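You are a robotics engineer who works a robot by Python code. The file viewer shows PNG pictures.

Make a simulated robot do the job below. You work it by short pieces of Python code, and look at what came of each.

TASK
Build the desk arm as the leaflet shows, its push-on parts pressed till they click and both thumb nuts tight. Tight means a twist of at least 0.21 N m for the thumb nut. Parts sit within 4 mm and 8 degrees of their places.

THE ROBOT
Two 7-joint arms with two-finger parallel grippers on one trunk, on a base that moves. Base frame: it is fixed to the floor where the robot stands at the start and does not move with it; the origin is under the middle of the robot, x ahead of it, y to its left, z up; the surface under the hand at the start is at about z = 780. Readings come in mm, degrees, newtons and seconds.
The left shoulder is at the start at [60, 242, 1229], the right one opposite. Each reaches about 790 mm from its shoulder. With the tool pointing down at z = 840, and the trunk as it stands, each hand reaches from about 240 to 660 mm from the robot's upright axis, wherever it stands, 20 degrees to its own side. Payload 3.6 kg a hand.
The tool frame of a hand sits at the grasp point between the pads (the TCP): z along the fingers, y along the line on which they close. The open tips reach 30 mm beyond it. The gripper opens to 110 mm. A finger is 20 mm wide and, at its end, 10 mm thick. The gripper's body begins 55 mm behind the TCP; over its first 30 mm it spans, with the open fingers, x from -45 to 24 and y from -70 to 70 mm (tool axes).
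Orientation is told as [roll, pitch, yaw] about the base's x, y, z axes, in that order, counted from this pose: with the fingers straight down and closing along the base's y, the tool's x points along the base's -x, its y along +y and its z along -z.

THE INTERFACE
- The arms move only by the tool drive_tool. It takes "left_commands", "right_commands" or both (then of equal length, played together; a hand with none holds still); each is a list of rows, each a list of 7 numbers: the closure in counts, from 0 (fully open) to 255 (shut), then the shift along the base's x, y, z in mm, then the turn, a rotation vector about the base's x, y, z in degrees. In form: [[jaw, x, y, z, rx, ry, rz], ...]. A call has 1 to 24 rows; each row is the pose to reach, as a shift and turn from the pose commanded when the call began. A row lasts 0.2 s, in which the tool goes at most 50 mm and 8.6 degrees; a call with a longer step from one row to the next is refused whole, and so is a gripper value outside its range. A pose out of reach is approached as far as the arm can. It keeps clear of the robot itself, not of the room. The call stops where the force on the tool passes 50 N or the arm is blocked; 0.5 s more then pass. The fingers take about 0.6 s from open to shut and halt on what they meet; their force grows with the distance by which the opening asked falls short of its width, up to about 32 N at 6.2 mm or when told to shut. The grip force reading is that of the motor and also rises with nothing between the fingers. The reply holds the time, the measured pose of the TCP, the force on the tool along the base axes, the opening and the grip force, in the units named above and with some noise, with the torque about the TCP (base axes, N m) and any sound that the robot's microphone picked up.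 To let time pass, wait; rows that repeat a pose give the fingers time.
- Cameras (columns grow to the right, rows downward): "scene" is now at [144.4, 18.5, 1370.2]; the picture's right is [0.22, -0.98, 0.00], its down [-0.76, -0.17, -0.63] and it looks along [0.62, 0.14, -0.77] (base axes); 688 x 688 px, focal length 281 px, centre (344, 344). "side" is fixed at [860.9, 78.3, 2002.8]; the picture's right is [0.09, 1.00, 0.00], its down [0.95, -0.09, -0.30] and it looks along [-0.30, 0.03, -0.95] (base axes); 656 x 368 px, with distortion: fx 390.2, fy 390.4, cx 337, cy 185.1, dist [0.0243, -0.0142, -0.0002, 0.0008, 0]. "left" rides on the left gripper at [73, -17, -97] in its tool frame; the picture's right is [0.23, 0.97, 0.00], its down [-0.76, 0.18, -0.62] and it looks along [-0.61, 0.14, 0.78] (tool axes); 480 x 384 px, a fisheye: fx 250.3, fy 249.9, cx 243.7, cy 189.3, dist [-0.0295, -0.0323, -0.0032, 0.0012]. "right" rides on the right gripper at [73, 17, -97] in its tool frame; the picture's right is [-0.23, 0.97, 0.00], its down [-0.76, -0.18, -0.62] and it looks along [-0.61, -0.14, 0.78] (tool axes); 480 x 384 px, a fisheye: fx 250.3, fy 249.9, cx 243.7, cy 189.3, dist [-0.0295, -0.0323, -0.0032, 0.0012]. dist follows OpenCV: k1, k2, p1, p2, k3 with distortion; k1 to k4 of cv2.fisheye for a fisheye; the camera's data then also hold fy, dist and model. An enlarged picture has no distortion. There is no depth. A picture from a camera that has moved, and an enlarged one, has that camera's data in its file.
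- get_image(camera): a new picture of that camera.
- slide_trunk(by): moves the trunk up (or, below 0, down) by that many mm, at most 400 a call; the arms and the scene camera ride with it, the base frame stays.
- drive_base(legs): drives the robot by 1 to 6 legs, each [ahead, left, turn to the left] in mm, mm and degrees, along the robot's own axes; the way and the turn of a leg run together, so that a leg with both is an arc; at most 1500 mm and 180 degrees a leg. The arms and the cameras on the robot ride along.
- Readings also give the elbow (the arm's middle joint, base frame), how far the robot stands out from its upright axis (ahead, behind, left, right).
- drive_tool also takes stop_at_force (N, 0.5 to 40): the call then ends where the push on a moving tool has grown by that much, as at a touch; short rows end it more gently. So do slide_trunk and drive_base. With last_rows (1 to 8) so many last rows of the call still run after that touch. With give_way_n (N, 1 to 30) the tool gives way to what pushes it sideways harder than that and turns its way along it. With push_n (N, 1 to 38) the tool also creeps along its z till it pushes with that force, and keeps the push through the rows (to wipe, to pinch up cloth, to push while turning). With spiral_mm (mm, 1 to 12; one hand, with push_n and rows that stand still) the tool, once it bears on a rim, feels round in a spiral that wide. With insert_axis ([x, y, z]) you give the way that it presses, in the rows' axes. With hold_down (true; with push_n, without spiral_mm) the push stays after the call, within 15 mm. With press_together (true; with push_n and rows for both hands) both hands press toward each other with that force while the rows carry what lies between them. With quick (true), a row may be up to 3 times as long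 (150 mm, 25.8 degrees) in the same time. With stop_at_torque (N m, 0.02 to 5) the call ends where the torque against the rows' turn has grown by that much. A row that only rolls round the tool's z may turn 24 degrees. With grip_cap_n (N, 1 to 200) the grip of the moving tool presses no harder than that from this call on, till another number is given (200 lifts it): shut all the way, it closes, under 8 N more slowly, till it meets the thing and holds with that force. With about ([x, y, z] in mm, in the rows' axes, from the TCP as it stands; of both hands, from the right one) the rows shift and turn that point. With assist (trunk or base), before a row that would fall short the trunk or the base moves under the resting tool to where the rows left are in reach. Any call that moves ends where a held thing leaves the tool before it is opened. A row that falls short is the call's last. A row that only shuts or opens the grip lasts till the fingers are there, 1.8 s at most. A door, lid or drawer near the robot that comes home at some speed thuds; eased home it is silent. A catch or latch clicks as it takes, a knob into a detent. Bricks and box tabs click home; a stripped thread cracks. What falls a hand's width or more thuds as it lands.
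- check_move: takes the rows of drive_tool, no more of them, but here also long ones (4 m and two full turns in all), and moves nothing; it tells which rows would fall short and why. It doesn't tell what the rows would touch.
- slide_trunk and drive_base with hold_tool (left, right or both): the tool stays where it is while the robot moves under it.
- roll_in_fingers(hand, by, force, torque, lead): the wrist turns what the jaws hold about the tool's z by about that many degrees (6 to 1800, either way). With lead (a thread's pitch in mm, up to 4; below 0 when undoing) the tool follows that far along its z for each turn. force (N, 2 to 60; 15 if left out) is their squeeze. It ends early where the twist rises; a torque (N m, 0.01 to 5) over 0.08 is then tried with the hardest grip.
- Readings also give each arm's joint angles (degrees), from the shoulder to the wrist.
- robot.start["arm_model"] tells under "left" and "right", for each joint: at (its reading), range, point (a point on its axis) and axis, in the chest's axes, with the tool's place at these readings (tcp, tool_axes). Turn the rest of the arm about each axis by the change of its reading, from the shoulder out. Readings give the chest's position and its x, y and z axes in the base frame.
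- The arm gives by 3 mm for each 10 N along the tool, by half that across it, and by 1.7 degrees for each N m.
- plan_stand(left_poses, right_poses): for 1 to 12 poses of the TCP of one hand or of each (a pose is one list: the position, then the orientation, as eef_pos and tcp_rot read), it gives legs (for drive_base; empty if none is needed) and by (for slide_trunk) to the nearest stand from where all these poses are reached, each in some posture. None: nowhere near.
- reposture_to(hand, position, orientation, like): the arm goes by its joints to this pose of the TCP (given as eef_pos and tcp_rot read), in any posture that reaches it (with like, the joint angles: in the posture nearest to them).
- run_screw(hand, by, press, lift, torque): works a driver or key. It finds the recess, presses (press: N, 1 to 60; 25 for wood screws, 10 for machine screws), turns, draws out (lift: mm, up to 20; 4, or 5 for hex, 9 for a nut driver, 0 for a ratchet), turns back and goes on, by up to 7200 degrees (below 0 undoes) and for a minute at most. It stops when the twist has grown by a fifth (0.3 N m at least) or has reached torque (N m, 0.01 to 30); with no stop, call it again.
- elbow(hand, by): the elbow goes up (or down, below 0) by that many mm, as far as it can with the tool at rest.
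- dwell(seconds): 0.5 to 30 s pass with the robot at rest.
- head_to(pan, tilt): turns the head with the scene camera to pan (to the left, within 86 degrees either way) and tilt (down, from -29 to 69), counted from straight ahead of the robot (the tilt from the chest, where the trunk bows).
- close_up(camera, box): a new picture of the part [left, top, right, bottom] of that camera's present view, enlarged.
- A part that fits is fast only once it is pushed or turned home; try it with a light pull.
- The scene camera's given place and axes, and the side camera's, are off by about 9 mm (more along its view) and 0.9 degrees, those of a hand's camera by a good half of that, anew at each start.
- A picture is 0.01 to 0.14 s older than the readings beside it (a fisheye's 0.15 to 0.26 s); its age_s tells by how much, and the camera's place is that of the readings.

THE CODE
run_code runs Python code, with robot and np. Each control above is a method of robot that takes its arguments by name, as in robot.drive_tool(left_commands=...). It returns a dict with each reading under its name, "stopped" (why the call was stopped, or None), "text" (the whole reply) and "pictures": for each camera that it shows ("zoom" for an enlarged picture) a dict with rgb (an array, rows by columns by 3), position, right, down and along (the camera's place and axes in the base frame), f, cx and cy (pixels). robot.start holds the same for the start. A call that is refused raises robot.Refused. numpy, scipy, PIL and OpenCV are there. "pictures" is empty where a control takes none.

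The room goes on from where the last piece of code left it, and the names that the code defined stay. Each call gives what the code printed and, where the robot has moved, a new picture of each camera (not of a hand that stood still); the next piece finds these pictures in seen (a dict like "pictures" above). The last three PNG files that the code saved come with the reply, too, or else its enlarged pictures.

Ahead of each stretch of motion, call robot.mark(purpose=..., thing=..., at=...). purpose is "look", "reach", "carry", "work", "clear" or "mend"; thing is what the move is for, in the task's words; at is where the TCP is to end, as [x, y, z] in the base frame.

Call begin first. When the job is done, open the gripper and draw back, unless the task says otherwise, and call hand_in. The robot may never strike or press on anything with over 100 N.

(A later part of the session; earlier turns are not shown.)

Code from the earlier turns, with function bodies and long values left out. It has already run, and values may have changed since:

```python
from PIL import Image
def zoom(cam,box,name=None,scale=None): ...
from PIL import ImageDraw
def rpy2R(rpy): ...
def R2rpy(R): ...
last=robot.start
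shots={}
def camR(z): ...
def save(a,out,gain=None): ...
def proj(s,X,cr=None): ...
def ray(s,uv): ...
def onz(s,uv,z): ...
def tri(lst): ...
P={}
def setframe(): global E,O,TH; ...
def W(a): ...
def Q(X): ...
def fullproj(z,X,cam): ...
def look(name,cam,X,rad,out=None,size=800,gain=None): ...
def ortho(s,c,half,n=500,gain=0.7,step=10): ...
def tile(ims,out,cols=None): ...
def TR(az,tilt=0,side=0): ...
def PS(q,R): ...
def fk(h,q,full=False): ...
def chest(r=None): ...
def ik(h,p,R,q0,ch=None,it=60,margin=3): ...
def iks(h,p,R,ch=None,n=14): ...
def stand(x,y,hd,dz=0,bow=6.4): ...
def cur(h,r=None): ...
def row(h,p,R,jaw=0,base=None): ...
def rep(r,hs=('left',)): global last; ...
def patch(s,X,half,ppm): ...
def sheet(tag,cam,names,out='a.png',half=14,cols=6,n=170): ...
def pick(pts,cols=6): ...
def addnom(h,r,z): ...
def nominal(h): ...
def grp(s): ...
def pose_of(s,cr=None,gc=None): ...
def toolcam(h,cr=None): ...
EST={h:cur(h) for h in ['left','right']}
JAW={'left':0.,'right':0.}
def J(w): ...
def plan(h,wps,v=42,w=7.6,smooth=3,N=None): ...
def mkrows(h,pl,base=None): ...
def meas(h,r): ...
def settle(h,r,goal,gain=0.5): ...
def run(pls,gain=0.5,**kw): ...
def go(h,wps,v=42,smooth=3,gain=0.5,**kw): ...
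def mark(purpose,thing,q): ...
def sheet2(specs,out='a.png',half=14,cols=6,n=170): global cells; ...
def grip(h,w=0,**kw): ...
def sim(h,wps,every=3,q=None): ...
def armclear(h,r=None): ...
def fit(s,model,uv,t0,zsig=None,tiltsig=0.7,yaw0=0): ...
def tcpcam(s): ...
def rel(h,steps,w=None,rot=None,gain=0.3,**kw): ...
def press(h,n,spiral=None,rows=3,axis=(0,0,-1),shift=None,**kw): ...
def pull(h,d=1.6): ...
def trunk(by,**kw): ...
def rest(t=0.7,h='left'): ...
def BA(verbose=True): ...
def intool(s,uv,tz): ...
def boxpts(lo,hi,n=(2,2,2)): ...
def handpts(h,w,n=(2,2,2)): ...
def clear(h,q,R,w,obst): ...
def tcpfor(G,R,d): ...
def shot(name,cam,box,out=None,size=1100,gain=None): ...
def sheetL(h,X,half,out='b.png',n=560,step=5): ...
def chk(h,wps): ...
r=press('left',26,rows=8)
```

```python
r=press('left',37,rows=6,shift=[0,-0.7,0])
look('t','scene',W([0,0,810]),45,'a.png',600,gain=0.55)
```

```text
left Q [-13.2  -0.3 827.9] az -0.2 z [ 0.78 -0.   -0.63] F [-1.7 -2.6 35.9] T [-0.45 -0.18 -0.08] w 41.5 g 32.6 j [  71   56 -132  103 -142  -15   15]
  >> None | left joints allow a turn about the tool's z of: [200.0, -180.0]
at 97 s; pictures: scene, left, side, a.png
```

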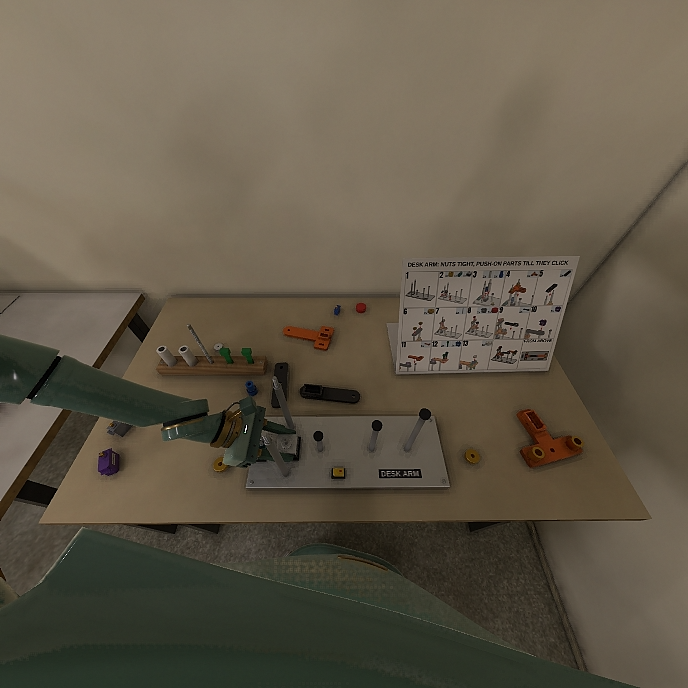

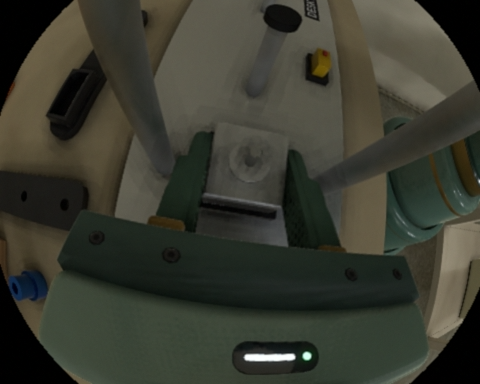

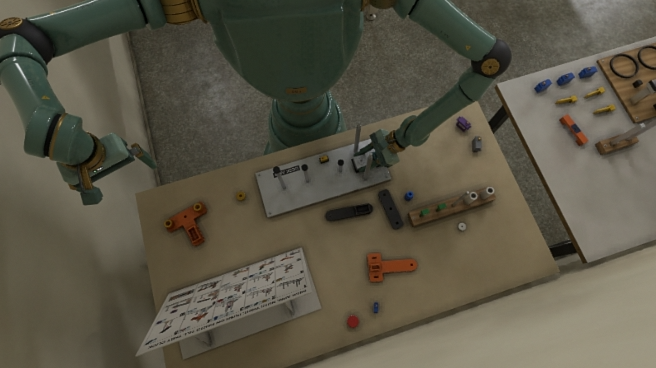

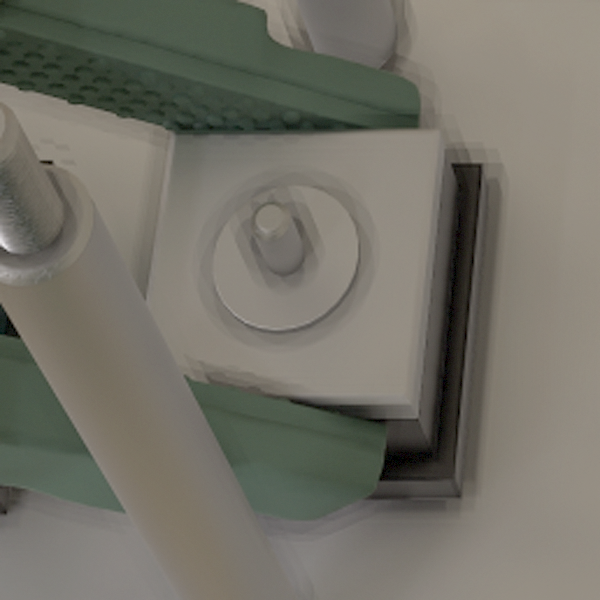

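```python
def unload(h,extra=0):
    Fz=last[h+'_contact_force'][2]; d=max(0,Fz*0.3)+extra
    r=robot.drive_tool(**{h+'_commands':[[round(JAW[h]),0,0,v,0,0,0] for v in(d/2,d,d)]}); settle(h,r,None); return rep(r,(h,))
mark('clear','motor',[-60,0,875])
unload('left'); grip('left',48)
Rc=TR(45,50); Gc=[-112,152,814]
wl=[([-35,0,858],TR(0,50),None,14),([-75,0,876],None,None,25),([-115,12,880],TR(10,50),None),([-150,70,880],TR(35,50),42),(tcpfor(Gc,Rc,58)+[0,0,10],Rc,40)]
if chk('left',wl+[(tcpfor(Gc,Rc,17),None,None,14)]):
    mark('reach','blue coupler',tcpfor(Gc,Rc,17))
    r=go('left',wl); armclear('left'); rest(); sheetL('left',[-112,152,817.5],22,n=440)
    ims=[]
    for cam in ['scene','side']:
        look('k'+cam,cam,W([0,0,825]),50,size=900); ims.append(ortho('k'+cam,[0,0,825],35,490))
    tile(ims,'a.png')
```

```text
left Q [-13.   -0.4 828.2] az -0.1 z [ 0.77 -0.   -0.64] F [ 1.  -2.3  5.3] T [-0.18 -0.27 -0.03] w 41.5 g 32.0 j [  71   56 -132  104 -142  -14   14]
  >> None | left joints allow a turn about the tool's z of: [200.0, -180.0]
   err [-0.2  0.5 -0.1] [-0.  -0.1 -0.1]
left Q [-13.2   0.1 828.1] az -0.2 z [ 0.77 -0.   -0.64] F [ 0.1 -0.5 -0.3] T [0.02 0.01 0.  ] w 47.7 g 0.1 j [  71   56 -132  104 -142  -14   14]
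  >> None | left joints allow a turn about the tool's z of: [200.0, -180.0]
left 16 rows: every row is in reach
   err [-0.2  1.3 -1.6] [-0.3  0.7  0.2]
left Q [-143.7  121.9  859.7] az 45.2 z [ 0.53  0.54 -0.65] F [0.2 0.3 0.8] T [0.   0.   0.06] w 40.4 g 0.0 j [  52   75 -100  103  -58  -10  -50]
  >> None | left joints allow a turn about the tool's z of: [150.0, -360.0]
elbow [-387. -108. 1201.] wrist [-245.   19.  985.] forearm axis to rods [255. 247.]
   err [-0.   0.6 -0.8] [-0.2  0.3 -0.1]
left Q [-143.6  121.9  859.7] az 45.0 z [ 0.54  0.54 -0.65] F [-0.6 -0.2 -0.8] T [ 0.02 -0.    0.  ] w 40.4 g 0.0 j [  52   75 -101  103  -58  -11  -50]
tcp [-143.5  121.6  860. ]
at 102 s; pictures: scene, left, side, b.png, a.png
```

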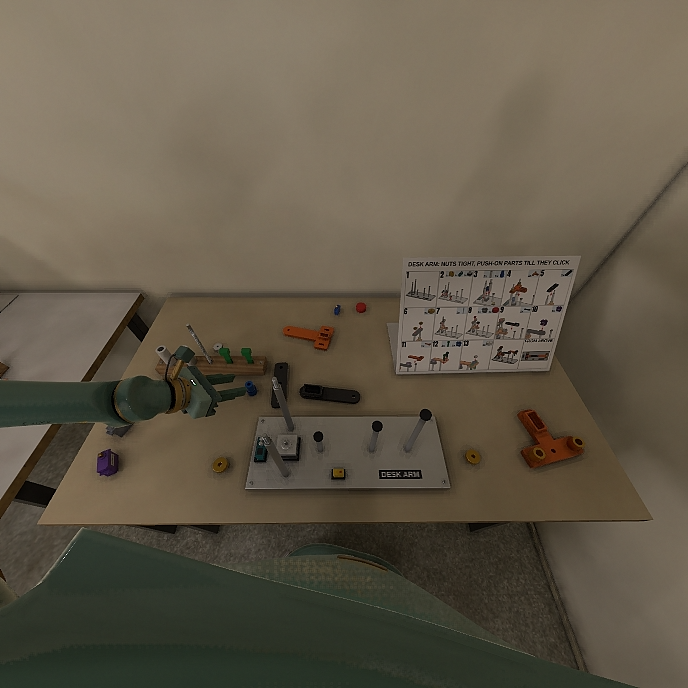

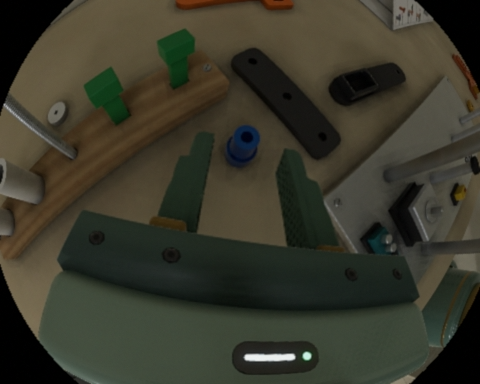

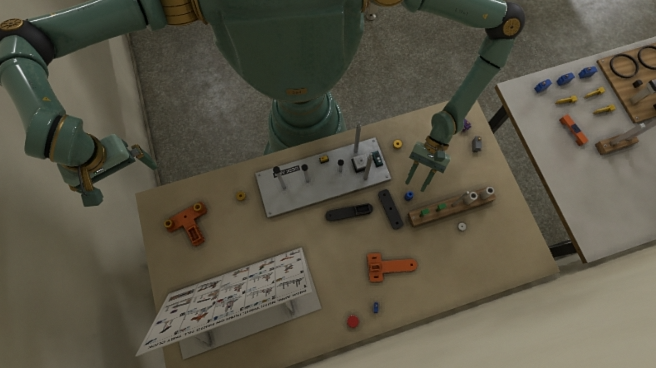

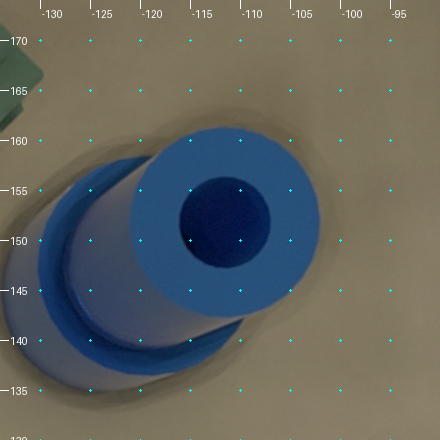

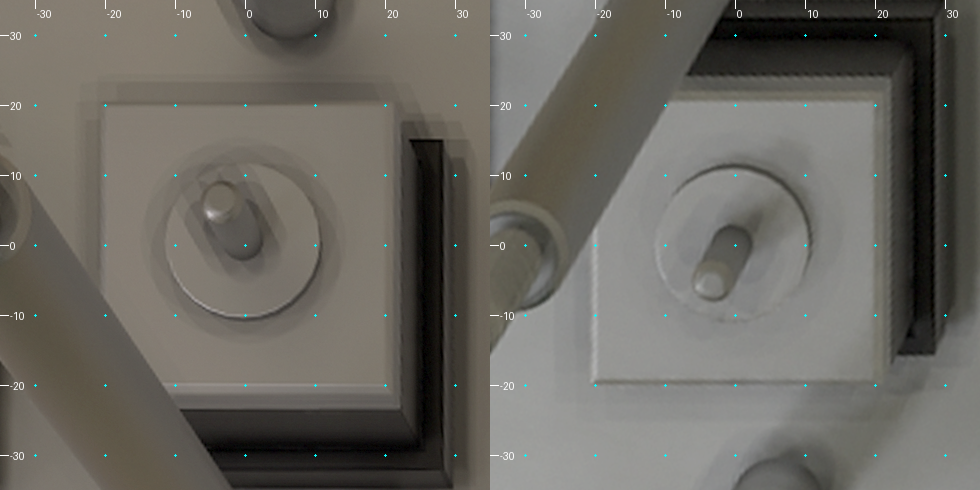

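```python
Gc=[-111.5,151.8,814]
go('left',[(tcpfor(Gc,Rc,17),Rc,None,14)]); grip('left'); rest(0.5)
sheetL('left',[-111.5,151.8,817.5],22,'a.png',n=440); zpick=EST['left'][0][2]
wl=[(Q(EST['left'][0])+[-3,-3,45],None,None,20),([-130,50,895],TR(22,50),None),([-105,8,902],TR(9,50),None,30),([-70,0,902],TR(0,50),None,22),([-35,0,900],None,None,18),([-13.3,0,898],None,None,12),([-13.3,0,893],None,None,6)]
if chk('left',wl+[([-13.3,0,870],None,None,10)]):
    mark('carry','blue coupler',[-13,0,893])
    r=go('left',wl); armclear('left'); rest(); sheetL('left',[0,0,827],25)
```

```text
err [ 0.2 -0.   0.5] [0.2 0.  0. ]
left Q [-120.5  142.6  825.4] az 45.0 z [ 0.54  0.54 -0.64] F [ 0.2 -0.2  0.4] T [ 0.   -0.03  0.01] w 40.4 g 0.1 j [ 46  66 -95  94 -64 -10 -45]
  >> None | left joints allow a turn about the tool's z of: [150.0, -360.0]
   err [-1.1 -0.3 -0.4] [0.1 0.  0. ]
left Q [-121.7  142.2  824.8] az 45.0 z [ 0.54  0.54 -0.64] F [-0.2 -0.5  0.2] T [ 0.01  0.01 -0.06] w 17.4 g 32.3 j [ 46  66 -95  94 -65 -10 -44]
  >> None | left joints allow a turn about the tool's z of: [150.0, -360.0]
   err [-0.8 -0.1 -0.2] [0.1 0.  0. ]
left Q [-121.7  142.3  824.9] az 45.0 z [ 0.54  0.54 -0.64] F [-0.2  0.2 -0.4] T [ 0.03 -0.04 -0.03] w 17.4 g 31.8 j [ 46  66 -95  94 -65 -10 -44]
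tcp [-121.4  142.4  825. ]
left 18 rows: every row is in reach
   err [1.1 1.8 0.8] [0.1 0.  0.2]
left Q [-12.2   1.8 893.8] az 0.2 z [ 0.77  0.   -0.64] F [ 0.3  0.  -1.1] T [ 0.    0.01 -0.02] w 17.4 g 32.1 j [ 18  67 -57 117 -95  34 -69]
  >> None | left joints allow a turn about the tool's z of: [100.0, -240.0]
elbow [-379. -138. 1142.] wrist [-156.   -1. 1016.] forearm axis to rods [164. 164.]
   err [0.2 1.  0.3] [0.1 0.2 0.2]
left Q [-12.6   1.9 893.7] az 0.3 z [ 0.76  0.01 -0.65] F [-0.9  0.  -1.1] T [0.01 0.01 0.01] w 17.4 g 32.1 j [ 18  67 -57 117 -94  34 -69]
tcp [-12.6   1.5 893.6]
at 109 s; pictures: scene, left, side, a.png, b.png
```

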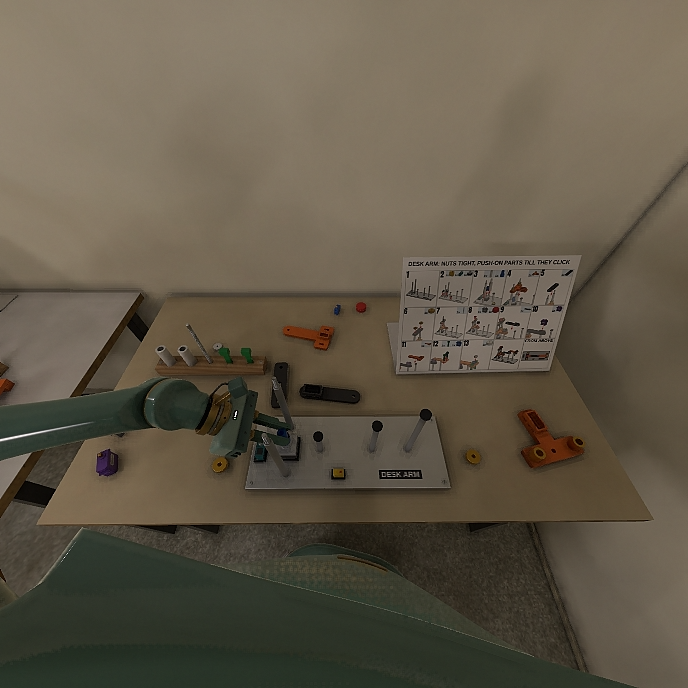

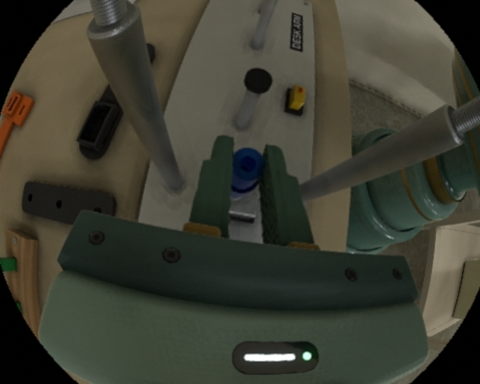

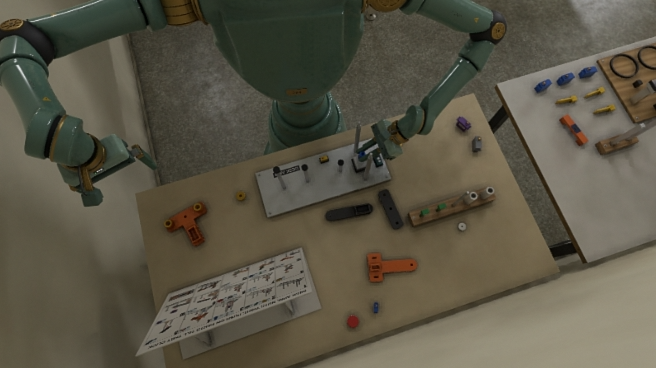

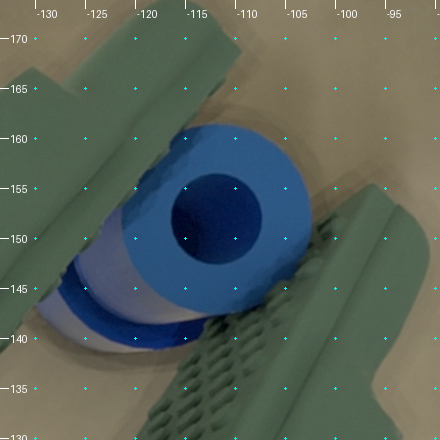

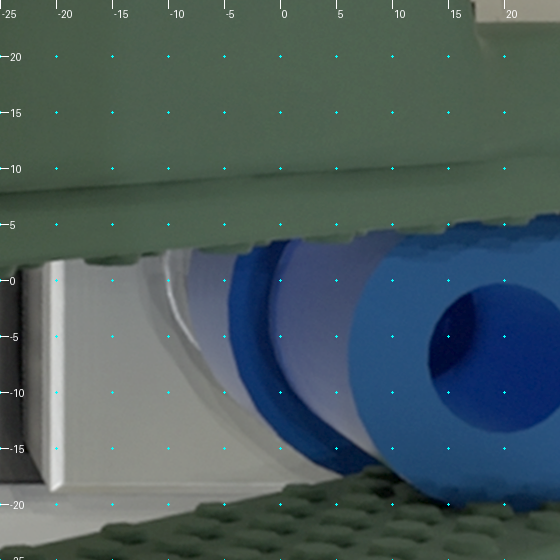

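```python
mark('work','blue coupler',[-13.5,0.5,874])
rel('left',[[-0.9,-0.7,-2],[-0.9,-0.7,-4]])
r=press('left',20,spiral=3)
look('t','scene',W([0,0,845]),45,'a.png',600,gain=0.55)
```

```text
err [-0.1 -1.7  0.3] [-0.   0.1  0.1]
left Q [-13.6  -0.9 889.9] az 0.3 z [ 0.76  0.01 -0.65] F [-0.3 -0.4 -1.2] T [-0.02  0.    0.03] w 17.4 g 31.8 j [ 18  67 -57 117 -94  33 -70]
  >> None | left joints allow a turn about the tool's z of: [100.0, -240.0]
left Q [-13.2   0.6 873.3] az 0.2 z [ 0.79  0.   -0.61] F [ 2.  -1.1  2.3] T [-0.04 -0.02  0.01] w 17.1 g 32.2 j [ 15  65 -56 112 -86  33 -80]
  >> stopped in row 3 (left hand): it sank and bears again, or is held from two sides; the commanded pose is now the measured one | left joints allow a turn about the tool's z of: [90.0, -360.0] / the left tool went since the first touch: [0.0, 0.7, -6.7] / heard: snap / stopped in row 3 (left hand): it sank and bears again, or is held from two sides; the commanded pose is now the measured one
at 115 s; pictures: scene, left, side, a.png
```

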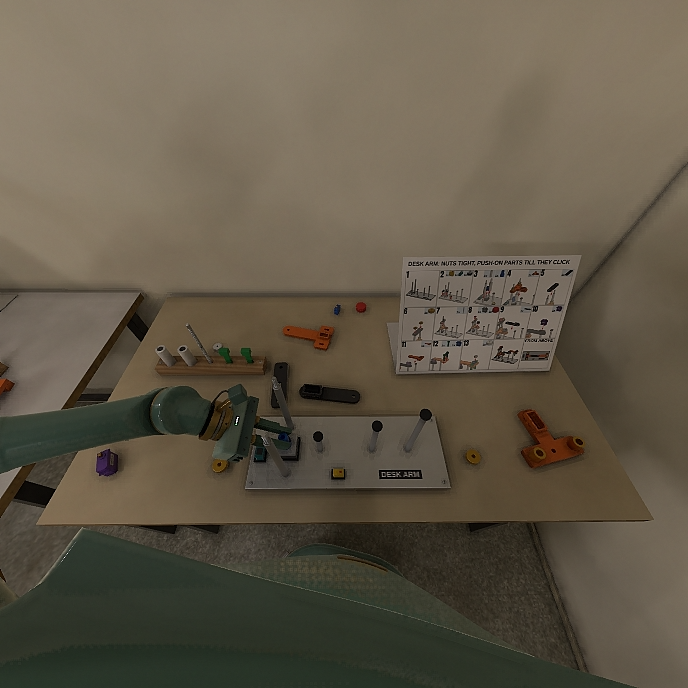

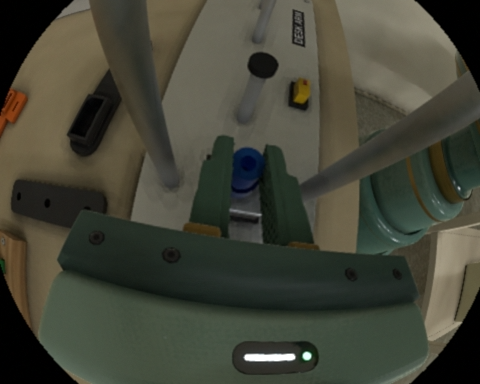

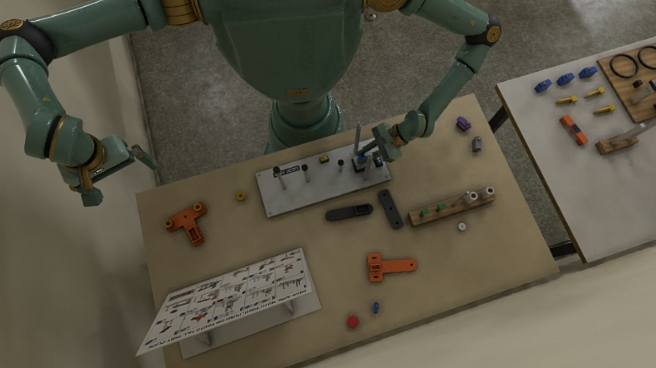

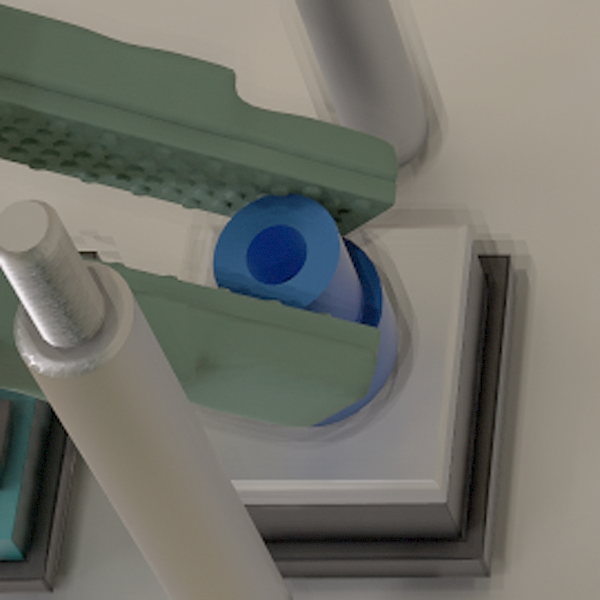

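```python
r=pull('left',2.4)
ims=[]
for cam in ['scene','side']:
    c=[-307,225.5,864.5]; look('k'+cam,cam,W(c),70,size=900); ims.append(ortho('k'+cam,c,50,500))
tile(ims,'a.png')
for n in ['sp1','sp2','rackL','lead','rodN']: print(n,Q(P[n]))
```

```text
left Q [-13.6  -0.1 873.6] az 0.3 z [ 0.79  0.   -0.62] F [ 1. -0. -3.] T [-0.02  0.06  0.  ] w 17.1 g 32.1 j [ 16  65 -56 112 -86  33 -80]
  >> None | left joints allow a turn about the tool's z of: [90.0, -250.0]
   rose 0.3
sp1 [-335.01  225.24  864.71]
sp2 [-280.01  225.31  864.73]
rackL [-362.13  224.93  808.03]
lead [-230.07  225.67  953.26]
rodN [  -0.03  -50.05 1005.8 ]
at 116 s; pictures: scene, side, a.png
```

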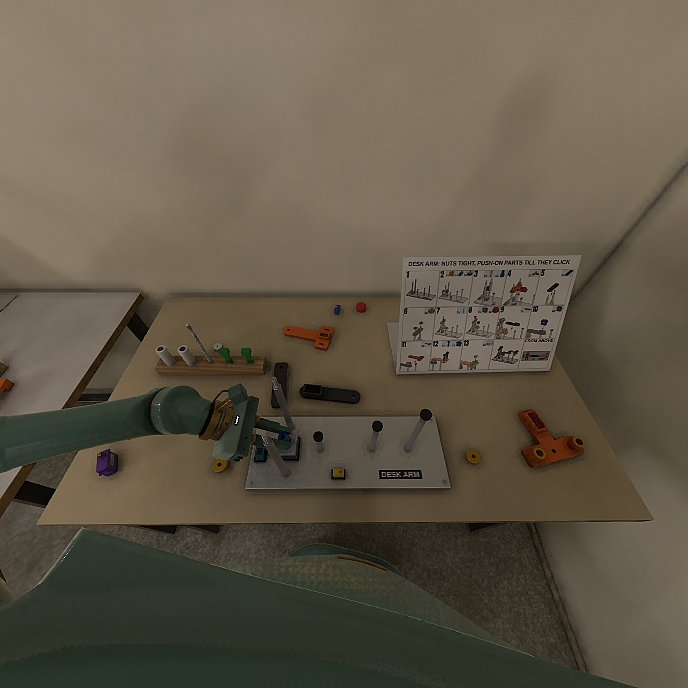

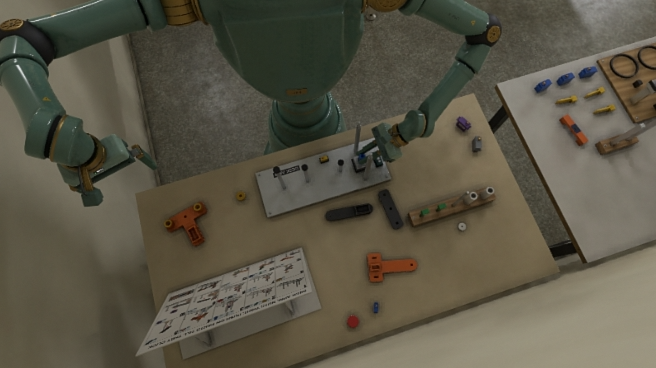

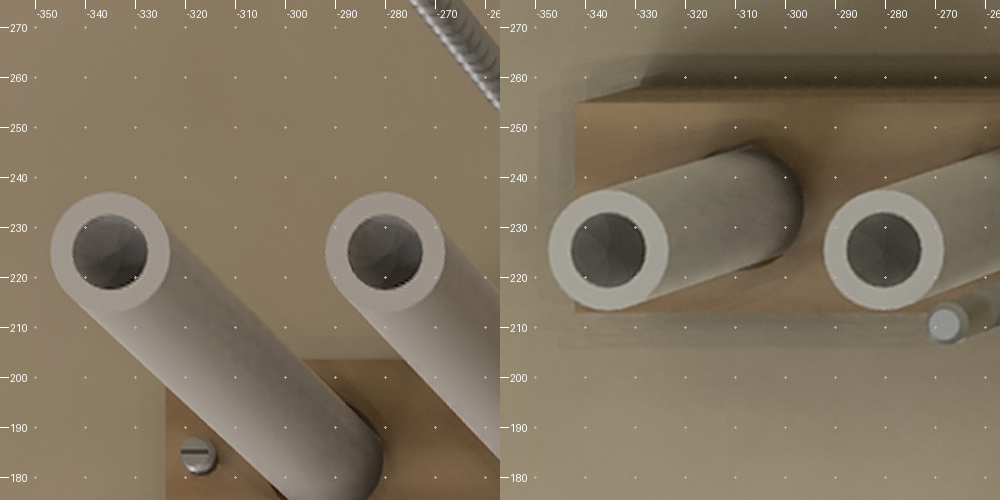

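```python
mark('clear','blue coupler',[-70,0,920])
rel('left',[[0,0,-1.0]]); grip('left',30)
Rk=TR(90,50); Gk=[-280.1,225.3,850]
wl=[([-45,0,902],TR(0,50),None,18),([-100,8,920],TR(8,50),None),([-230,105,915],TR(65,50),None),([-280,160,905],Rk,42),(tcpfor(Gk,Rk,52)+[0,0,6],Rk,42,20)]
q=sim('left',wl+[(tcpfor(Gk,Rk,17),None,None,14)],4)
if chk('left',wl+[(tcpfor(Gk,Rk,17),None,None,14)]):
    mark('reach','white spacer',tcpfor(Gk,Rk,17))
    r=go('left',wl); armclear('left'); rest(); sheetL('left',[-280,225.3,864.7],22,n=440)
```

```text
err [0.5 0.1 1. ] [-0.1 -0.3 -0.2]
left Q [-13.1  -0.  873.6] az 0.1 z [ 0.79  0.   -0.61] F [ 0.1 -0.2 -2.5] T [ 0.01  0.05 -0.04] w 17.1 g 31.9 j [ 16  65 -56 112 -86  33 -80]
  >> None | left joints allow a turn about the tool's z of: [90.0, -250.0]
   err [ 0.2  1.3 -0.2] [-0.1 -0.2 -0.1]
left Q [-13.2   1.2 872.7] az 0.1 z [ 0.79  0.   -0.61] F [ 0.1 -0.   0.4] T [ 0.02 -0.    0.03] w 30.1 g 0.0 j [ 16  65 -56 112 -86  33 -80]
  >> None | left joints allow a turn about the tool's z of: [90.0, -250.0]
0 [-18.   0. 877.] [ 15.  66. -55. 113. -86.  33. -80.] e0.000 [-375. -145. 1134.]
4 [-97.  12. 916.] [  4.  83. -46. 118. -60.  24. -91.] e0.000 [-411. -163. 1218.]
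8 [-172.   62.  917.] [  98.   92. -146.  117.   48.    5. -171.] e0.010 [-419. -175. 1254.]
12 [-239.  116.  913.] [  97.   90. -146.  114.  -29.  -26.  -56.] e0.000 [-416. -161. 1254.]
16 [-280.  180.  891.] [  93.   76. -144.  103.  -10.  -41.  -40.] e0.000 [-386.  -92. 1251.]
20 [-280.  212.  861.] [  85.   67. -141.   91.  -14.  -39.  -31.] e0.000 [-360.  -57. 1233.]
left 21 rows: left hand would fall short: row 17, 18 (row 17: joint 5 at its end (1 is at the shoulder); short by 12.0 mm and 1.0 degrees; another posture of the arm reaches the last pose; with assist the robot looks for a place from which the rows are in reach)
at 117 s; pictures: scene, left, side
```

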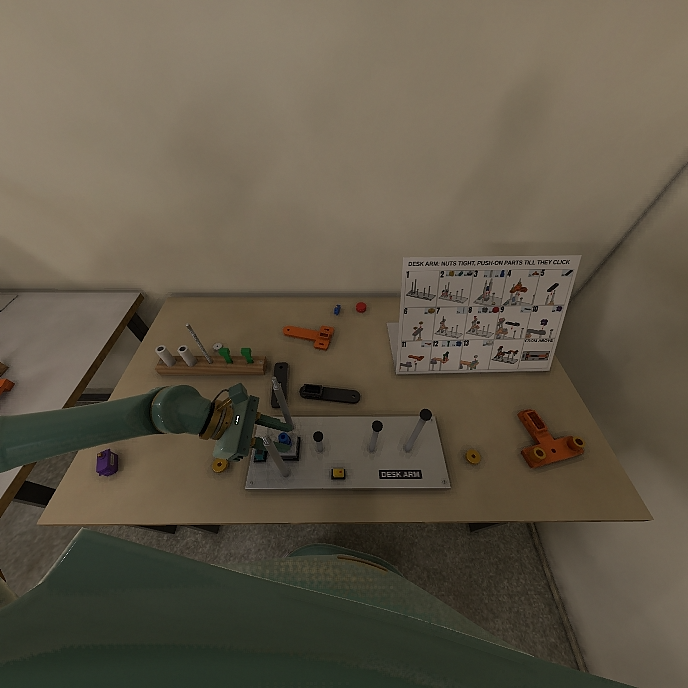

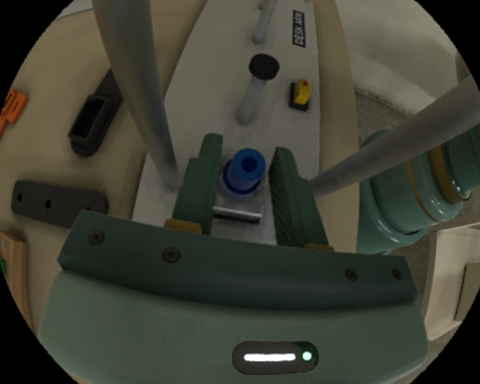

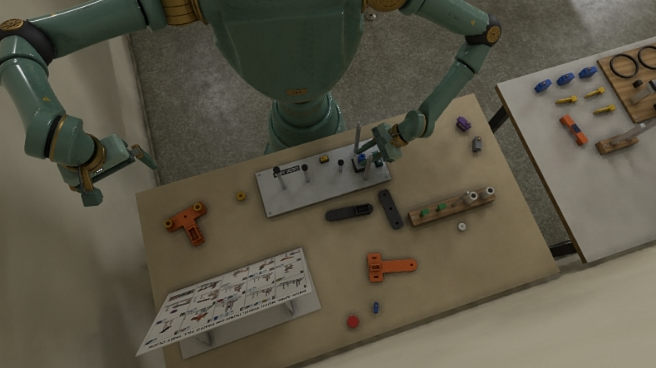

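```python
def chk(h,wps,quiet=False):
    pl=plan(h,wps); n=len(pl); pl=[pl[int(round(i))] for i in np.linspace(0,n-1,min(n,24))]
    t=robot.check_move(**{h+'_commands':mkrows(h,pl)})['text']; print(h,n,'rows:',t[:150]); return t.startswith('every')
def wsp(az,G,mid):
    Rk=TR(az,50); pre=tcpfor(G,Rk,52)+[0,0,6]
    return [([-45,0,902],TR(0,50),None,18),([-100,8,920],TR(8,50),None),([-230,105,915],TR(mid,50),None),(tcpfor(G,Rk,85)+[0,0,3],Rk,40),(pre,Rk,40,20)],Rk
for az,mid in[(90,45),(80,55),(72,50),(65,45)]:
    wl,Rk=wsp(az,Gk,mid); print(az,mid,end=' '); chk('left',wl+[(tcpfor(Gk,Rk,17),None,None,14)])
OB2=dict(sp1=(-335,225,12,865),lead=(-230,225.7,4,953),g1=(-175,225,13,852),rack=(-280,225,22,807))
for az in[80,72,65]: print(az,clear('left',tcpfor(Gk,TR(az,50),17),TR(az,50),40,OB2))
```

```text
90 45 left 21 rows: left hand would fall short: row 11, 12, 13, 14, 15, 16, 17, 18, 19, 20, 21 (row 11: joint 7 at its end (1 is at the shoulder); short by 10.0 mm and 5.
80 55 left 20 rows: every row is in reach
72 50 left 19 rows: left hand would fall short: row 12, 13, 14, 15, 16, 17, 18, 19 (row 12: joint 3, 7 at its end (1 is at the shoulder); short by 29.0 mm and 8.0 degrees
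65 45 left 18 rows: every row is in reach
80 {'f-1/sp1': 12.0, 'g-1/sp1': 7.0, 'f1/lead': 15.3, 'g1/lead': 12.1}
72 {'f-1/sp1': 10.8, 'g-1/sp1': 5.1, 'f1/lead': 13.5, 'g1/lead': 14.9}
65 {'f-1/sp1': 10.8, 'g-1/sp1': 2.7, 'f1/lead': 12.1, 'g1/lead': 18.3}
at 117 s; pictures: scene, side
```

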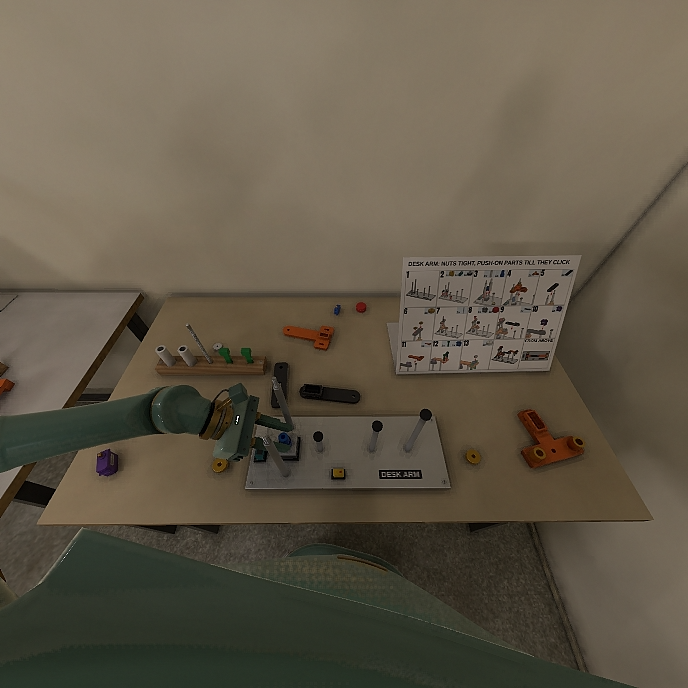

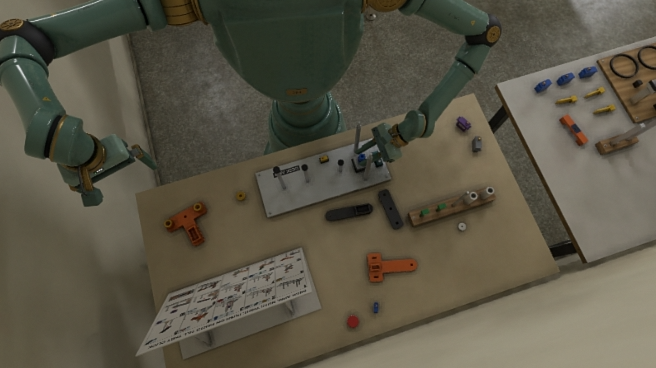

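```python
wl,Rk=wsp(80,Gk,55)
mark('reach','white spacer',tcpfor(Gk,Rk,17))
r=go('left',wl); armclear('left'); rest(); sheetL('left',[-280,225.3,864.7],22,n=440)
```

```text
err [-0.6  0.1 -0. ] [-0.3  0.2 -0.3]
left Q [-287.6  186.2  889.4] az 79.7 z [ 0.14  0.75 -0.65] F [-0.2  0.2  0.3] T [-0.04  0.01  0.02] w 39.3 g 0.1 j [ -15   49    7   97 -145   36   -3]
  >> None | left joints allow a turn about the tool's z of: [210.0, -230.0]
elbow [-358. -237. 1078.] wrist [-313.   43. 1014.] forearm axis to rods [325. 313.]
   err [-0.2 -0.2  0.2] [-0.1  0.1 -0.1]
left Q [-287.5  186.   889.6] az 79.7 z [ 0.14  0.75 -0.65] F [ 0.3  0.2 -0.6] T [-0.    0.03  0.01] w 39.3 g 0.1 j [ -15   49    7   98 -145   36   -3]
tcp [-287.4  186.   889.5]
at 122 s; pictures: scene, left, side, b.png
```

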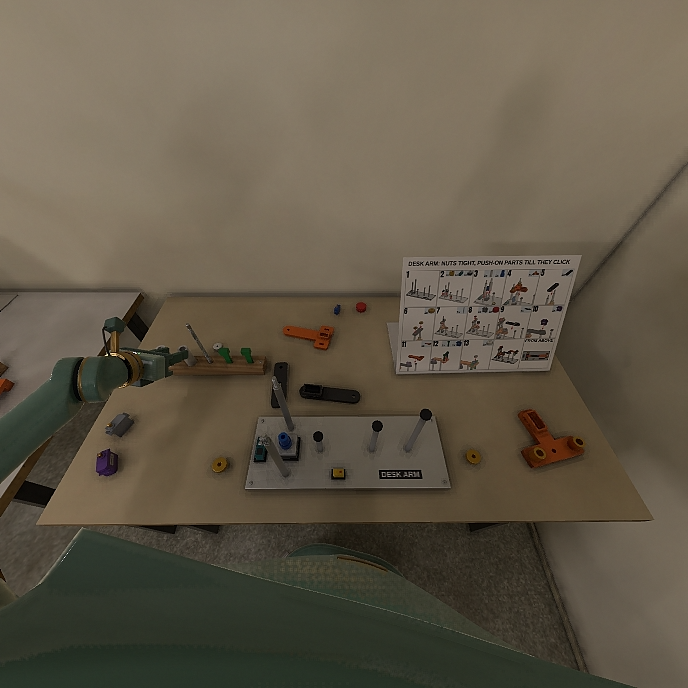

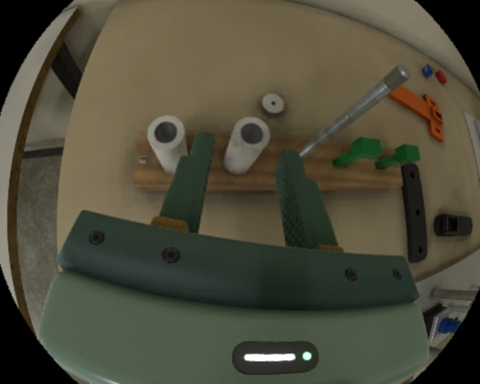

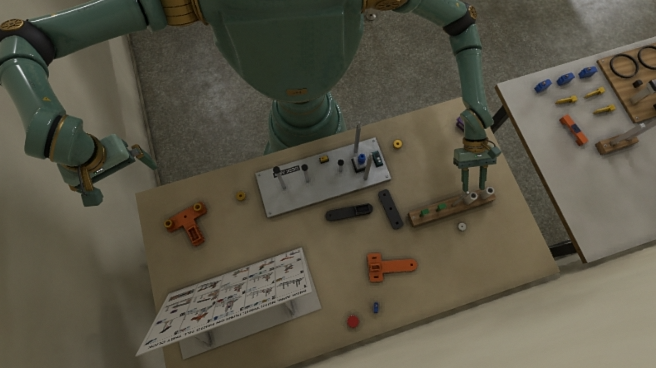

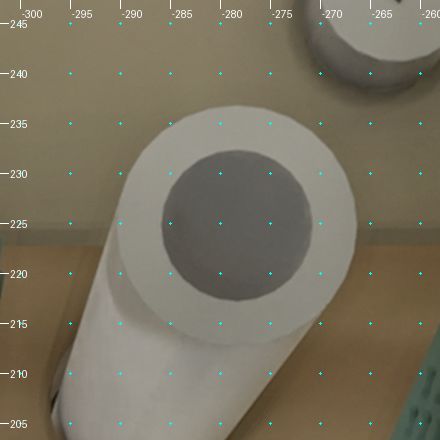

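```python
Gk=[-278.6,224.9,850]
go('left',[(tcpfor(Gk,Rk,17),Rk,None,14)]); grip('left'); rest(0.5)
sheetL('left',[-279,225,864.7],22,'a.png',n=440); zpick=EST['left'][0][2]; t0=Q(EST['left'][0])
Rp=TR(0,50)
wl=[(t0+[0,0,40],None,None,13),(t0+[0,-55,90],TR(72,50),None,32),([-190,120,1060],TR(35,50),None),([-80,60,1105],Rp,None),([-13,50,1102],None,None,22),([-13,50,1094],None,None,7)]
q=sim('left',wl+[([-13,50,866],None,None,40)],4)
ok=chk('left',wl+[([-13,50,866],None,None,40)])
```

```text
err [-0.8  0.   1.4] [0.2 0.2 0.3]
left Q [-281.7  212.1  862.3] az 80.3 z [ 0.13  0.76 -0.64] F [0.  0.6 0.6] T [-0.01  0.   -0.03] w 39.3 g 0.0 j [  -6   46    0   89 -145   33   -6]
  >> None | left joints allow a turn about the tool's z of: [210.0, -240.0]
   err [1.3 1.2 0.3] [0.  0.1 0.2]
left Q [-280.   213.3  861.9] az 80.4 z [ 0.12  0.76 -0.64] F [ 0.8 -0.1  0.2] T [ 0.01 -0.   -0.02] w 22.5 g 32.2 j [  -6   46    0   89 -145   34   -6]
  >> None | left joints allow a turn about the tool's z of: [210.0, -240.0]
   err [0.8 0.8 0.2] [0.  0.1 0.2]
left Q [-280.1  213.3  861.9] az 80.4 z [ 0.12  0.76 -0.64] F [-0.7 -0.3  0.5] T [0.03 0.02 0.01] w 22.5 g 31.9 j [  -6   46    0   89 -145   34   -6]
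tcp [-280.4  213.   861.8]
0 [-280.  213.  866.] [  -6.   46.    0.   89. -145.   34.   -5.] e0.000 [-338. -209. 1061.]
4 [-280.  191.  921.] [ -16.   53.    8.  101. -142.   38.   -4.] e0.000 [-371. -230. 1096.]
8 [-233.  138. 1008.] [ -44.   68.   32.  115. -103.   36.  -32.] e0.000 [-417. -243. 1193.]
12 [-151.   99. 1076.] [-44.  76.  40. 121. -83.  55. -63.] e0.000 [-422. -211. 1222.]
16 [ -58.   57. 1104.] [-42.  94.  34. 127. -66.  51. -73.] e0.000 [-409. -138. 1288.]
20 [ -13.   50. 1062.] [-55. 107.  34. 128. -58.  29. -70.] e0.000 [-381.  -84. 1312.]
24 [-13.  50. 906.] [ -65.  135.   11.  114.   44.   25. -171.] e0.134 [-281.   13. 1330.]
26 [-13.  50. 866.] [ -65.  137.    9.  113.   45.   26. -171.] e0.249 [-273.   18. 1332.]
left 27 rows: every row is in reach
at 125 s; pictures: scene, left, side, a.png
```

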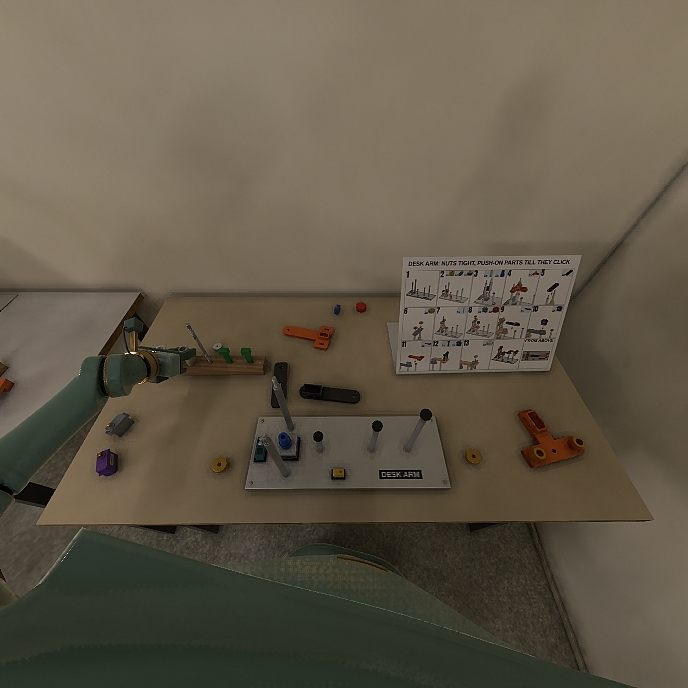

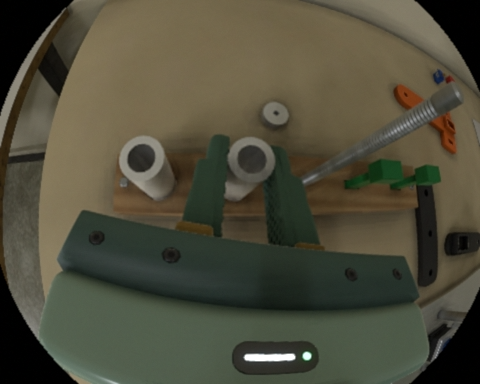

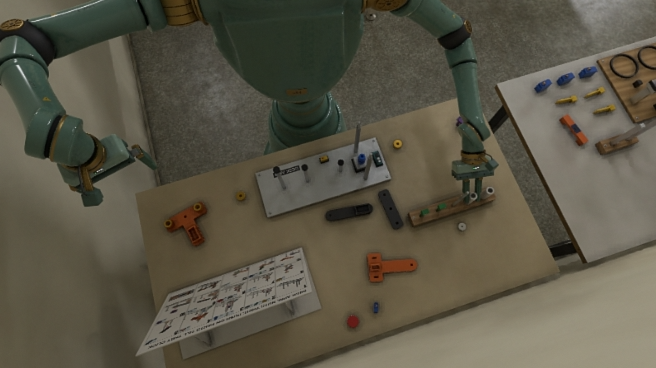

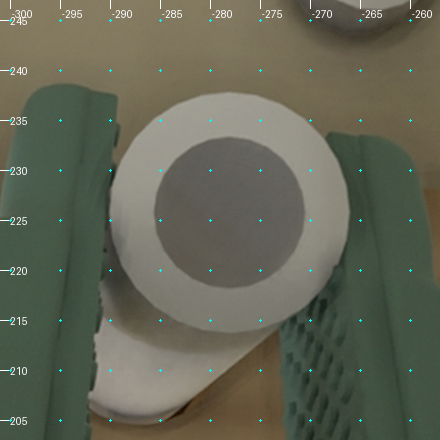

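```python
mark('carry','white spacer',[-13,50,1094])
r=go('left',wl); armclear('left'); rest()
def overlay(s,circles,out=None,gain=0.6,lines=()):
    s=shots[s]; im=Image.fromarray((255*(s['img']/255)**gain).astype(np.uint8)); d=ImageDraw.Draw(im); a=np.linspace(0,2*np.pi,40)
    for c,rad,col in circles:
        for u in proj(s,W(np.array(c)+np.stack([rad*np.cos(a),rad*np.sin(a),0*a],-1))): d.ellipse([u[0]-1,u[1]-1,u[0]+1,u[1]+1],fill=col)
    for L,col in lines: d.line([tuple(u) for u in proj(s,W(np.array(L,float)))],fill=col)
    if out: im.save(out)
    return im
def spview(rod,az,out='a.png'):
    t=Q(EST['left'][0]); c=t+[13*np.cos(np.radians(az)),13*np.sin(np.radians(az)),864.7-zpick]; b=c-[0,0,80]; print('spacer top',c.round(1),'bottom',b.round(1))
    cs=[(c,12,'red'),(b,12,'red'),([0,rod,1005.8],3.5,'cyan'),([0,rod,977],7,'cyan')]
    look('v1','left',W((b+c)/2-[0,0,15]),32,size=500); look('v2','scene',W(b+[0,0,15]),45,size=500); look('v3','side',W(b+[0,0,15]),45,size=700)
    tile([overlay('v1',cs),overlay('v2',cs),overlay('v3',cs).crop((100,0,600,400))],out)
spview(50,0)
```

```text
err [-1.5  0.4 -0.1] [-0.4 -0.  -0.3]
left Q [ -14.5   50.4 1093.9] az -0.3 z [ 0.77 -0.01 -0.64] F [ 0.9 -0.7  0.1] T [ 0.02 -0.03  0.03] w 22.5 g 31.2 j [-46 106  32 130 -59  34 -67]
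  >> None | left joints allow a turn about the tool's z of: [110.0, -330.0]
elbow [-387.  -92. 1321.] wrist [-160.   50. 1216.] forearm axis to rods [283. 264.]
   err [-0.6  0.3 -0. ] [-0.2 -0.1 -0. ]
left Q [ -14.4   50.5 1093.9] az -0.2 z [ 0.77 -0.01 -0.64] F [-0.4 -0.3 -0.6] T [0.01 0.02 0.01] w 22.5 g 32.0 j [-46 106  32 130 -59  34 -67]
spacer top [  -1.1   50.4 1096.8] bottom [  -1.1   50.4 1016.8]
at 130 s; pictures: scene, left, side, a.png
```

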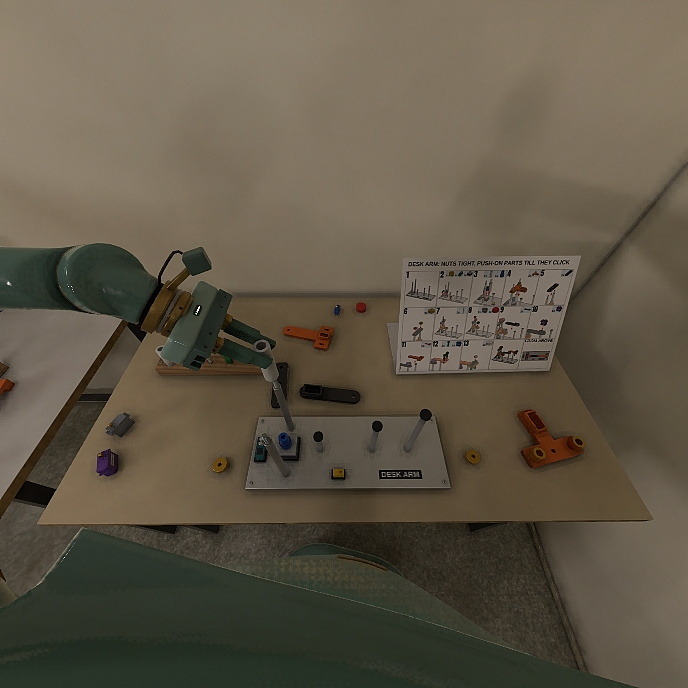

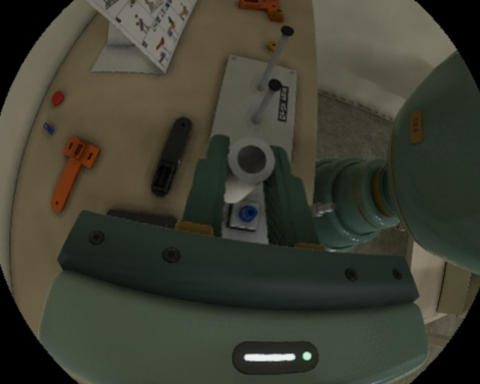

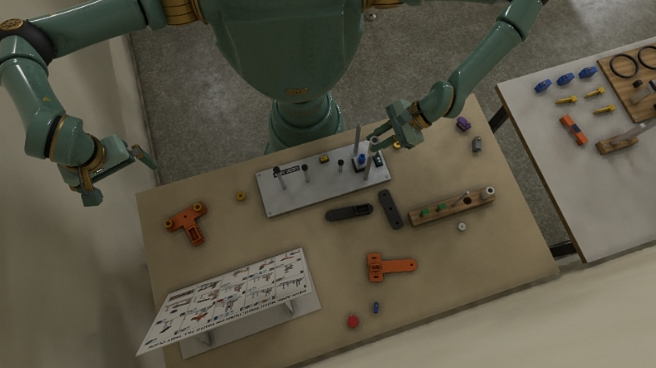

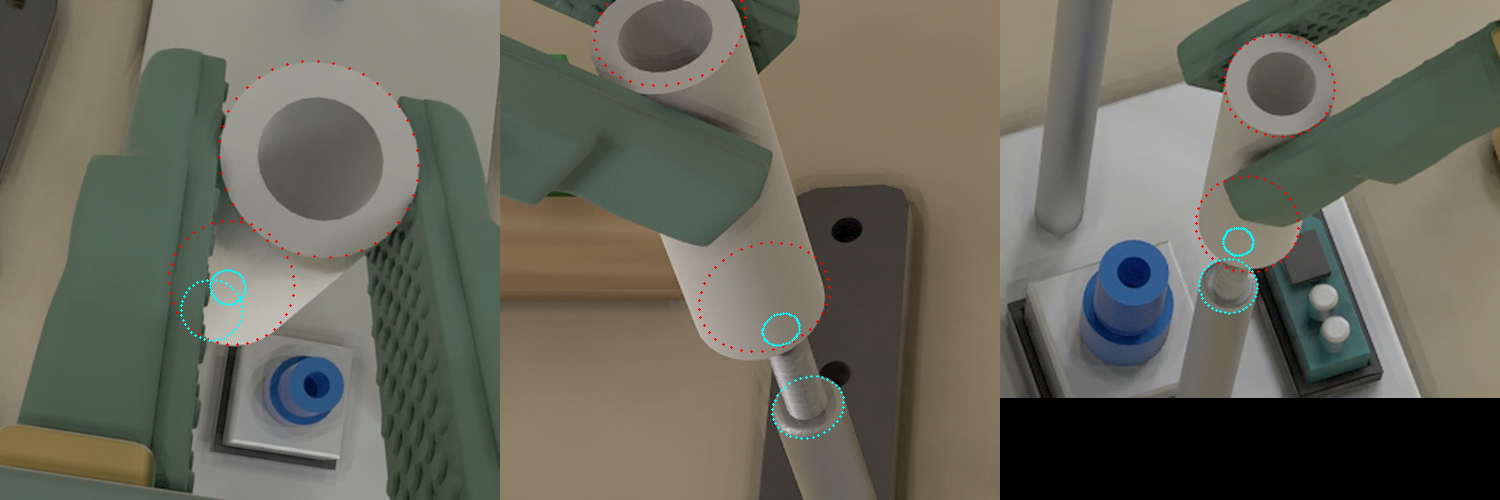

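```python
r=rep(robot.elbow(hand='left',by=-130)); settle('left',r,EST['left'],0.7); rest(0.5)
chk('left',[([-13,50,866],TR(0,50),None,10)])
mark('carry','white spacer',[-13,50,868])
r=go('left',[([-12.8,50.2,1085],TR(0,50),None,5),([-12.8,50.2,1040],None,None,5)],stop_at_force=4,smooth=1)
spview(50,0)
```

```text
left Q [ -14.5   50.5 1093.9] az -0.2 z [ 0.77 -0.01 -0.64] F [ 0.1  0.3 -0.1] T [0.02 0.05 0.02] w 22.5 g 31.6 j [-58 102  46 130 -67  40 -62]
  >> None | left hand out of reach, approached as far as the arm can: row 1
   err [-0.3  0.1 -0. ] [-0.1 -0.  -0. ]
   err [-0.1  0.  -0. ] [-0. -0. -0.]
left Q [ -14.5   50.5 1093.9] az -0.2 z [ 0.77 -0.01 -0.64] F [0.2 0.2 0.2] T [ 0.03 -0.01 -0.01] w 22.5 g 32.2 j [-58 102  46 130 -67  39 -62]
left 25 rows: left hand would fall short: row 16, 17, 18, 19, 20, 21, 22, 23, 24 (row 16: joint 1, 7 at its end (1 is at the shoulder); short by 11.0 mm and 0.0 deg
   err [ 1.  -1.1  0.9] [ 0.1 -0.1 -0.2]
left Q [ -11.8   49.1 1040.9] az -0.2 z [ 0.77 -0.   -0.64] F [ 0.6  1.4 -0.3] T [ 0.09 -0.    0.04] w 22.5 g 31.7 j [-56 110  31 127 -52  24 -76]
  >> None | left joints allow a turn about the tool's z of: [100.0, -350.0]
spacer top [   0.7   49.6 1043.3] bottom [  0.7  49.6 963.3]
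at 135 s; pictures: scene, left, side, a.png
```

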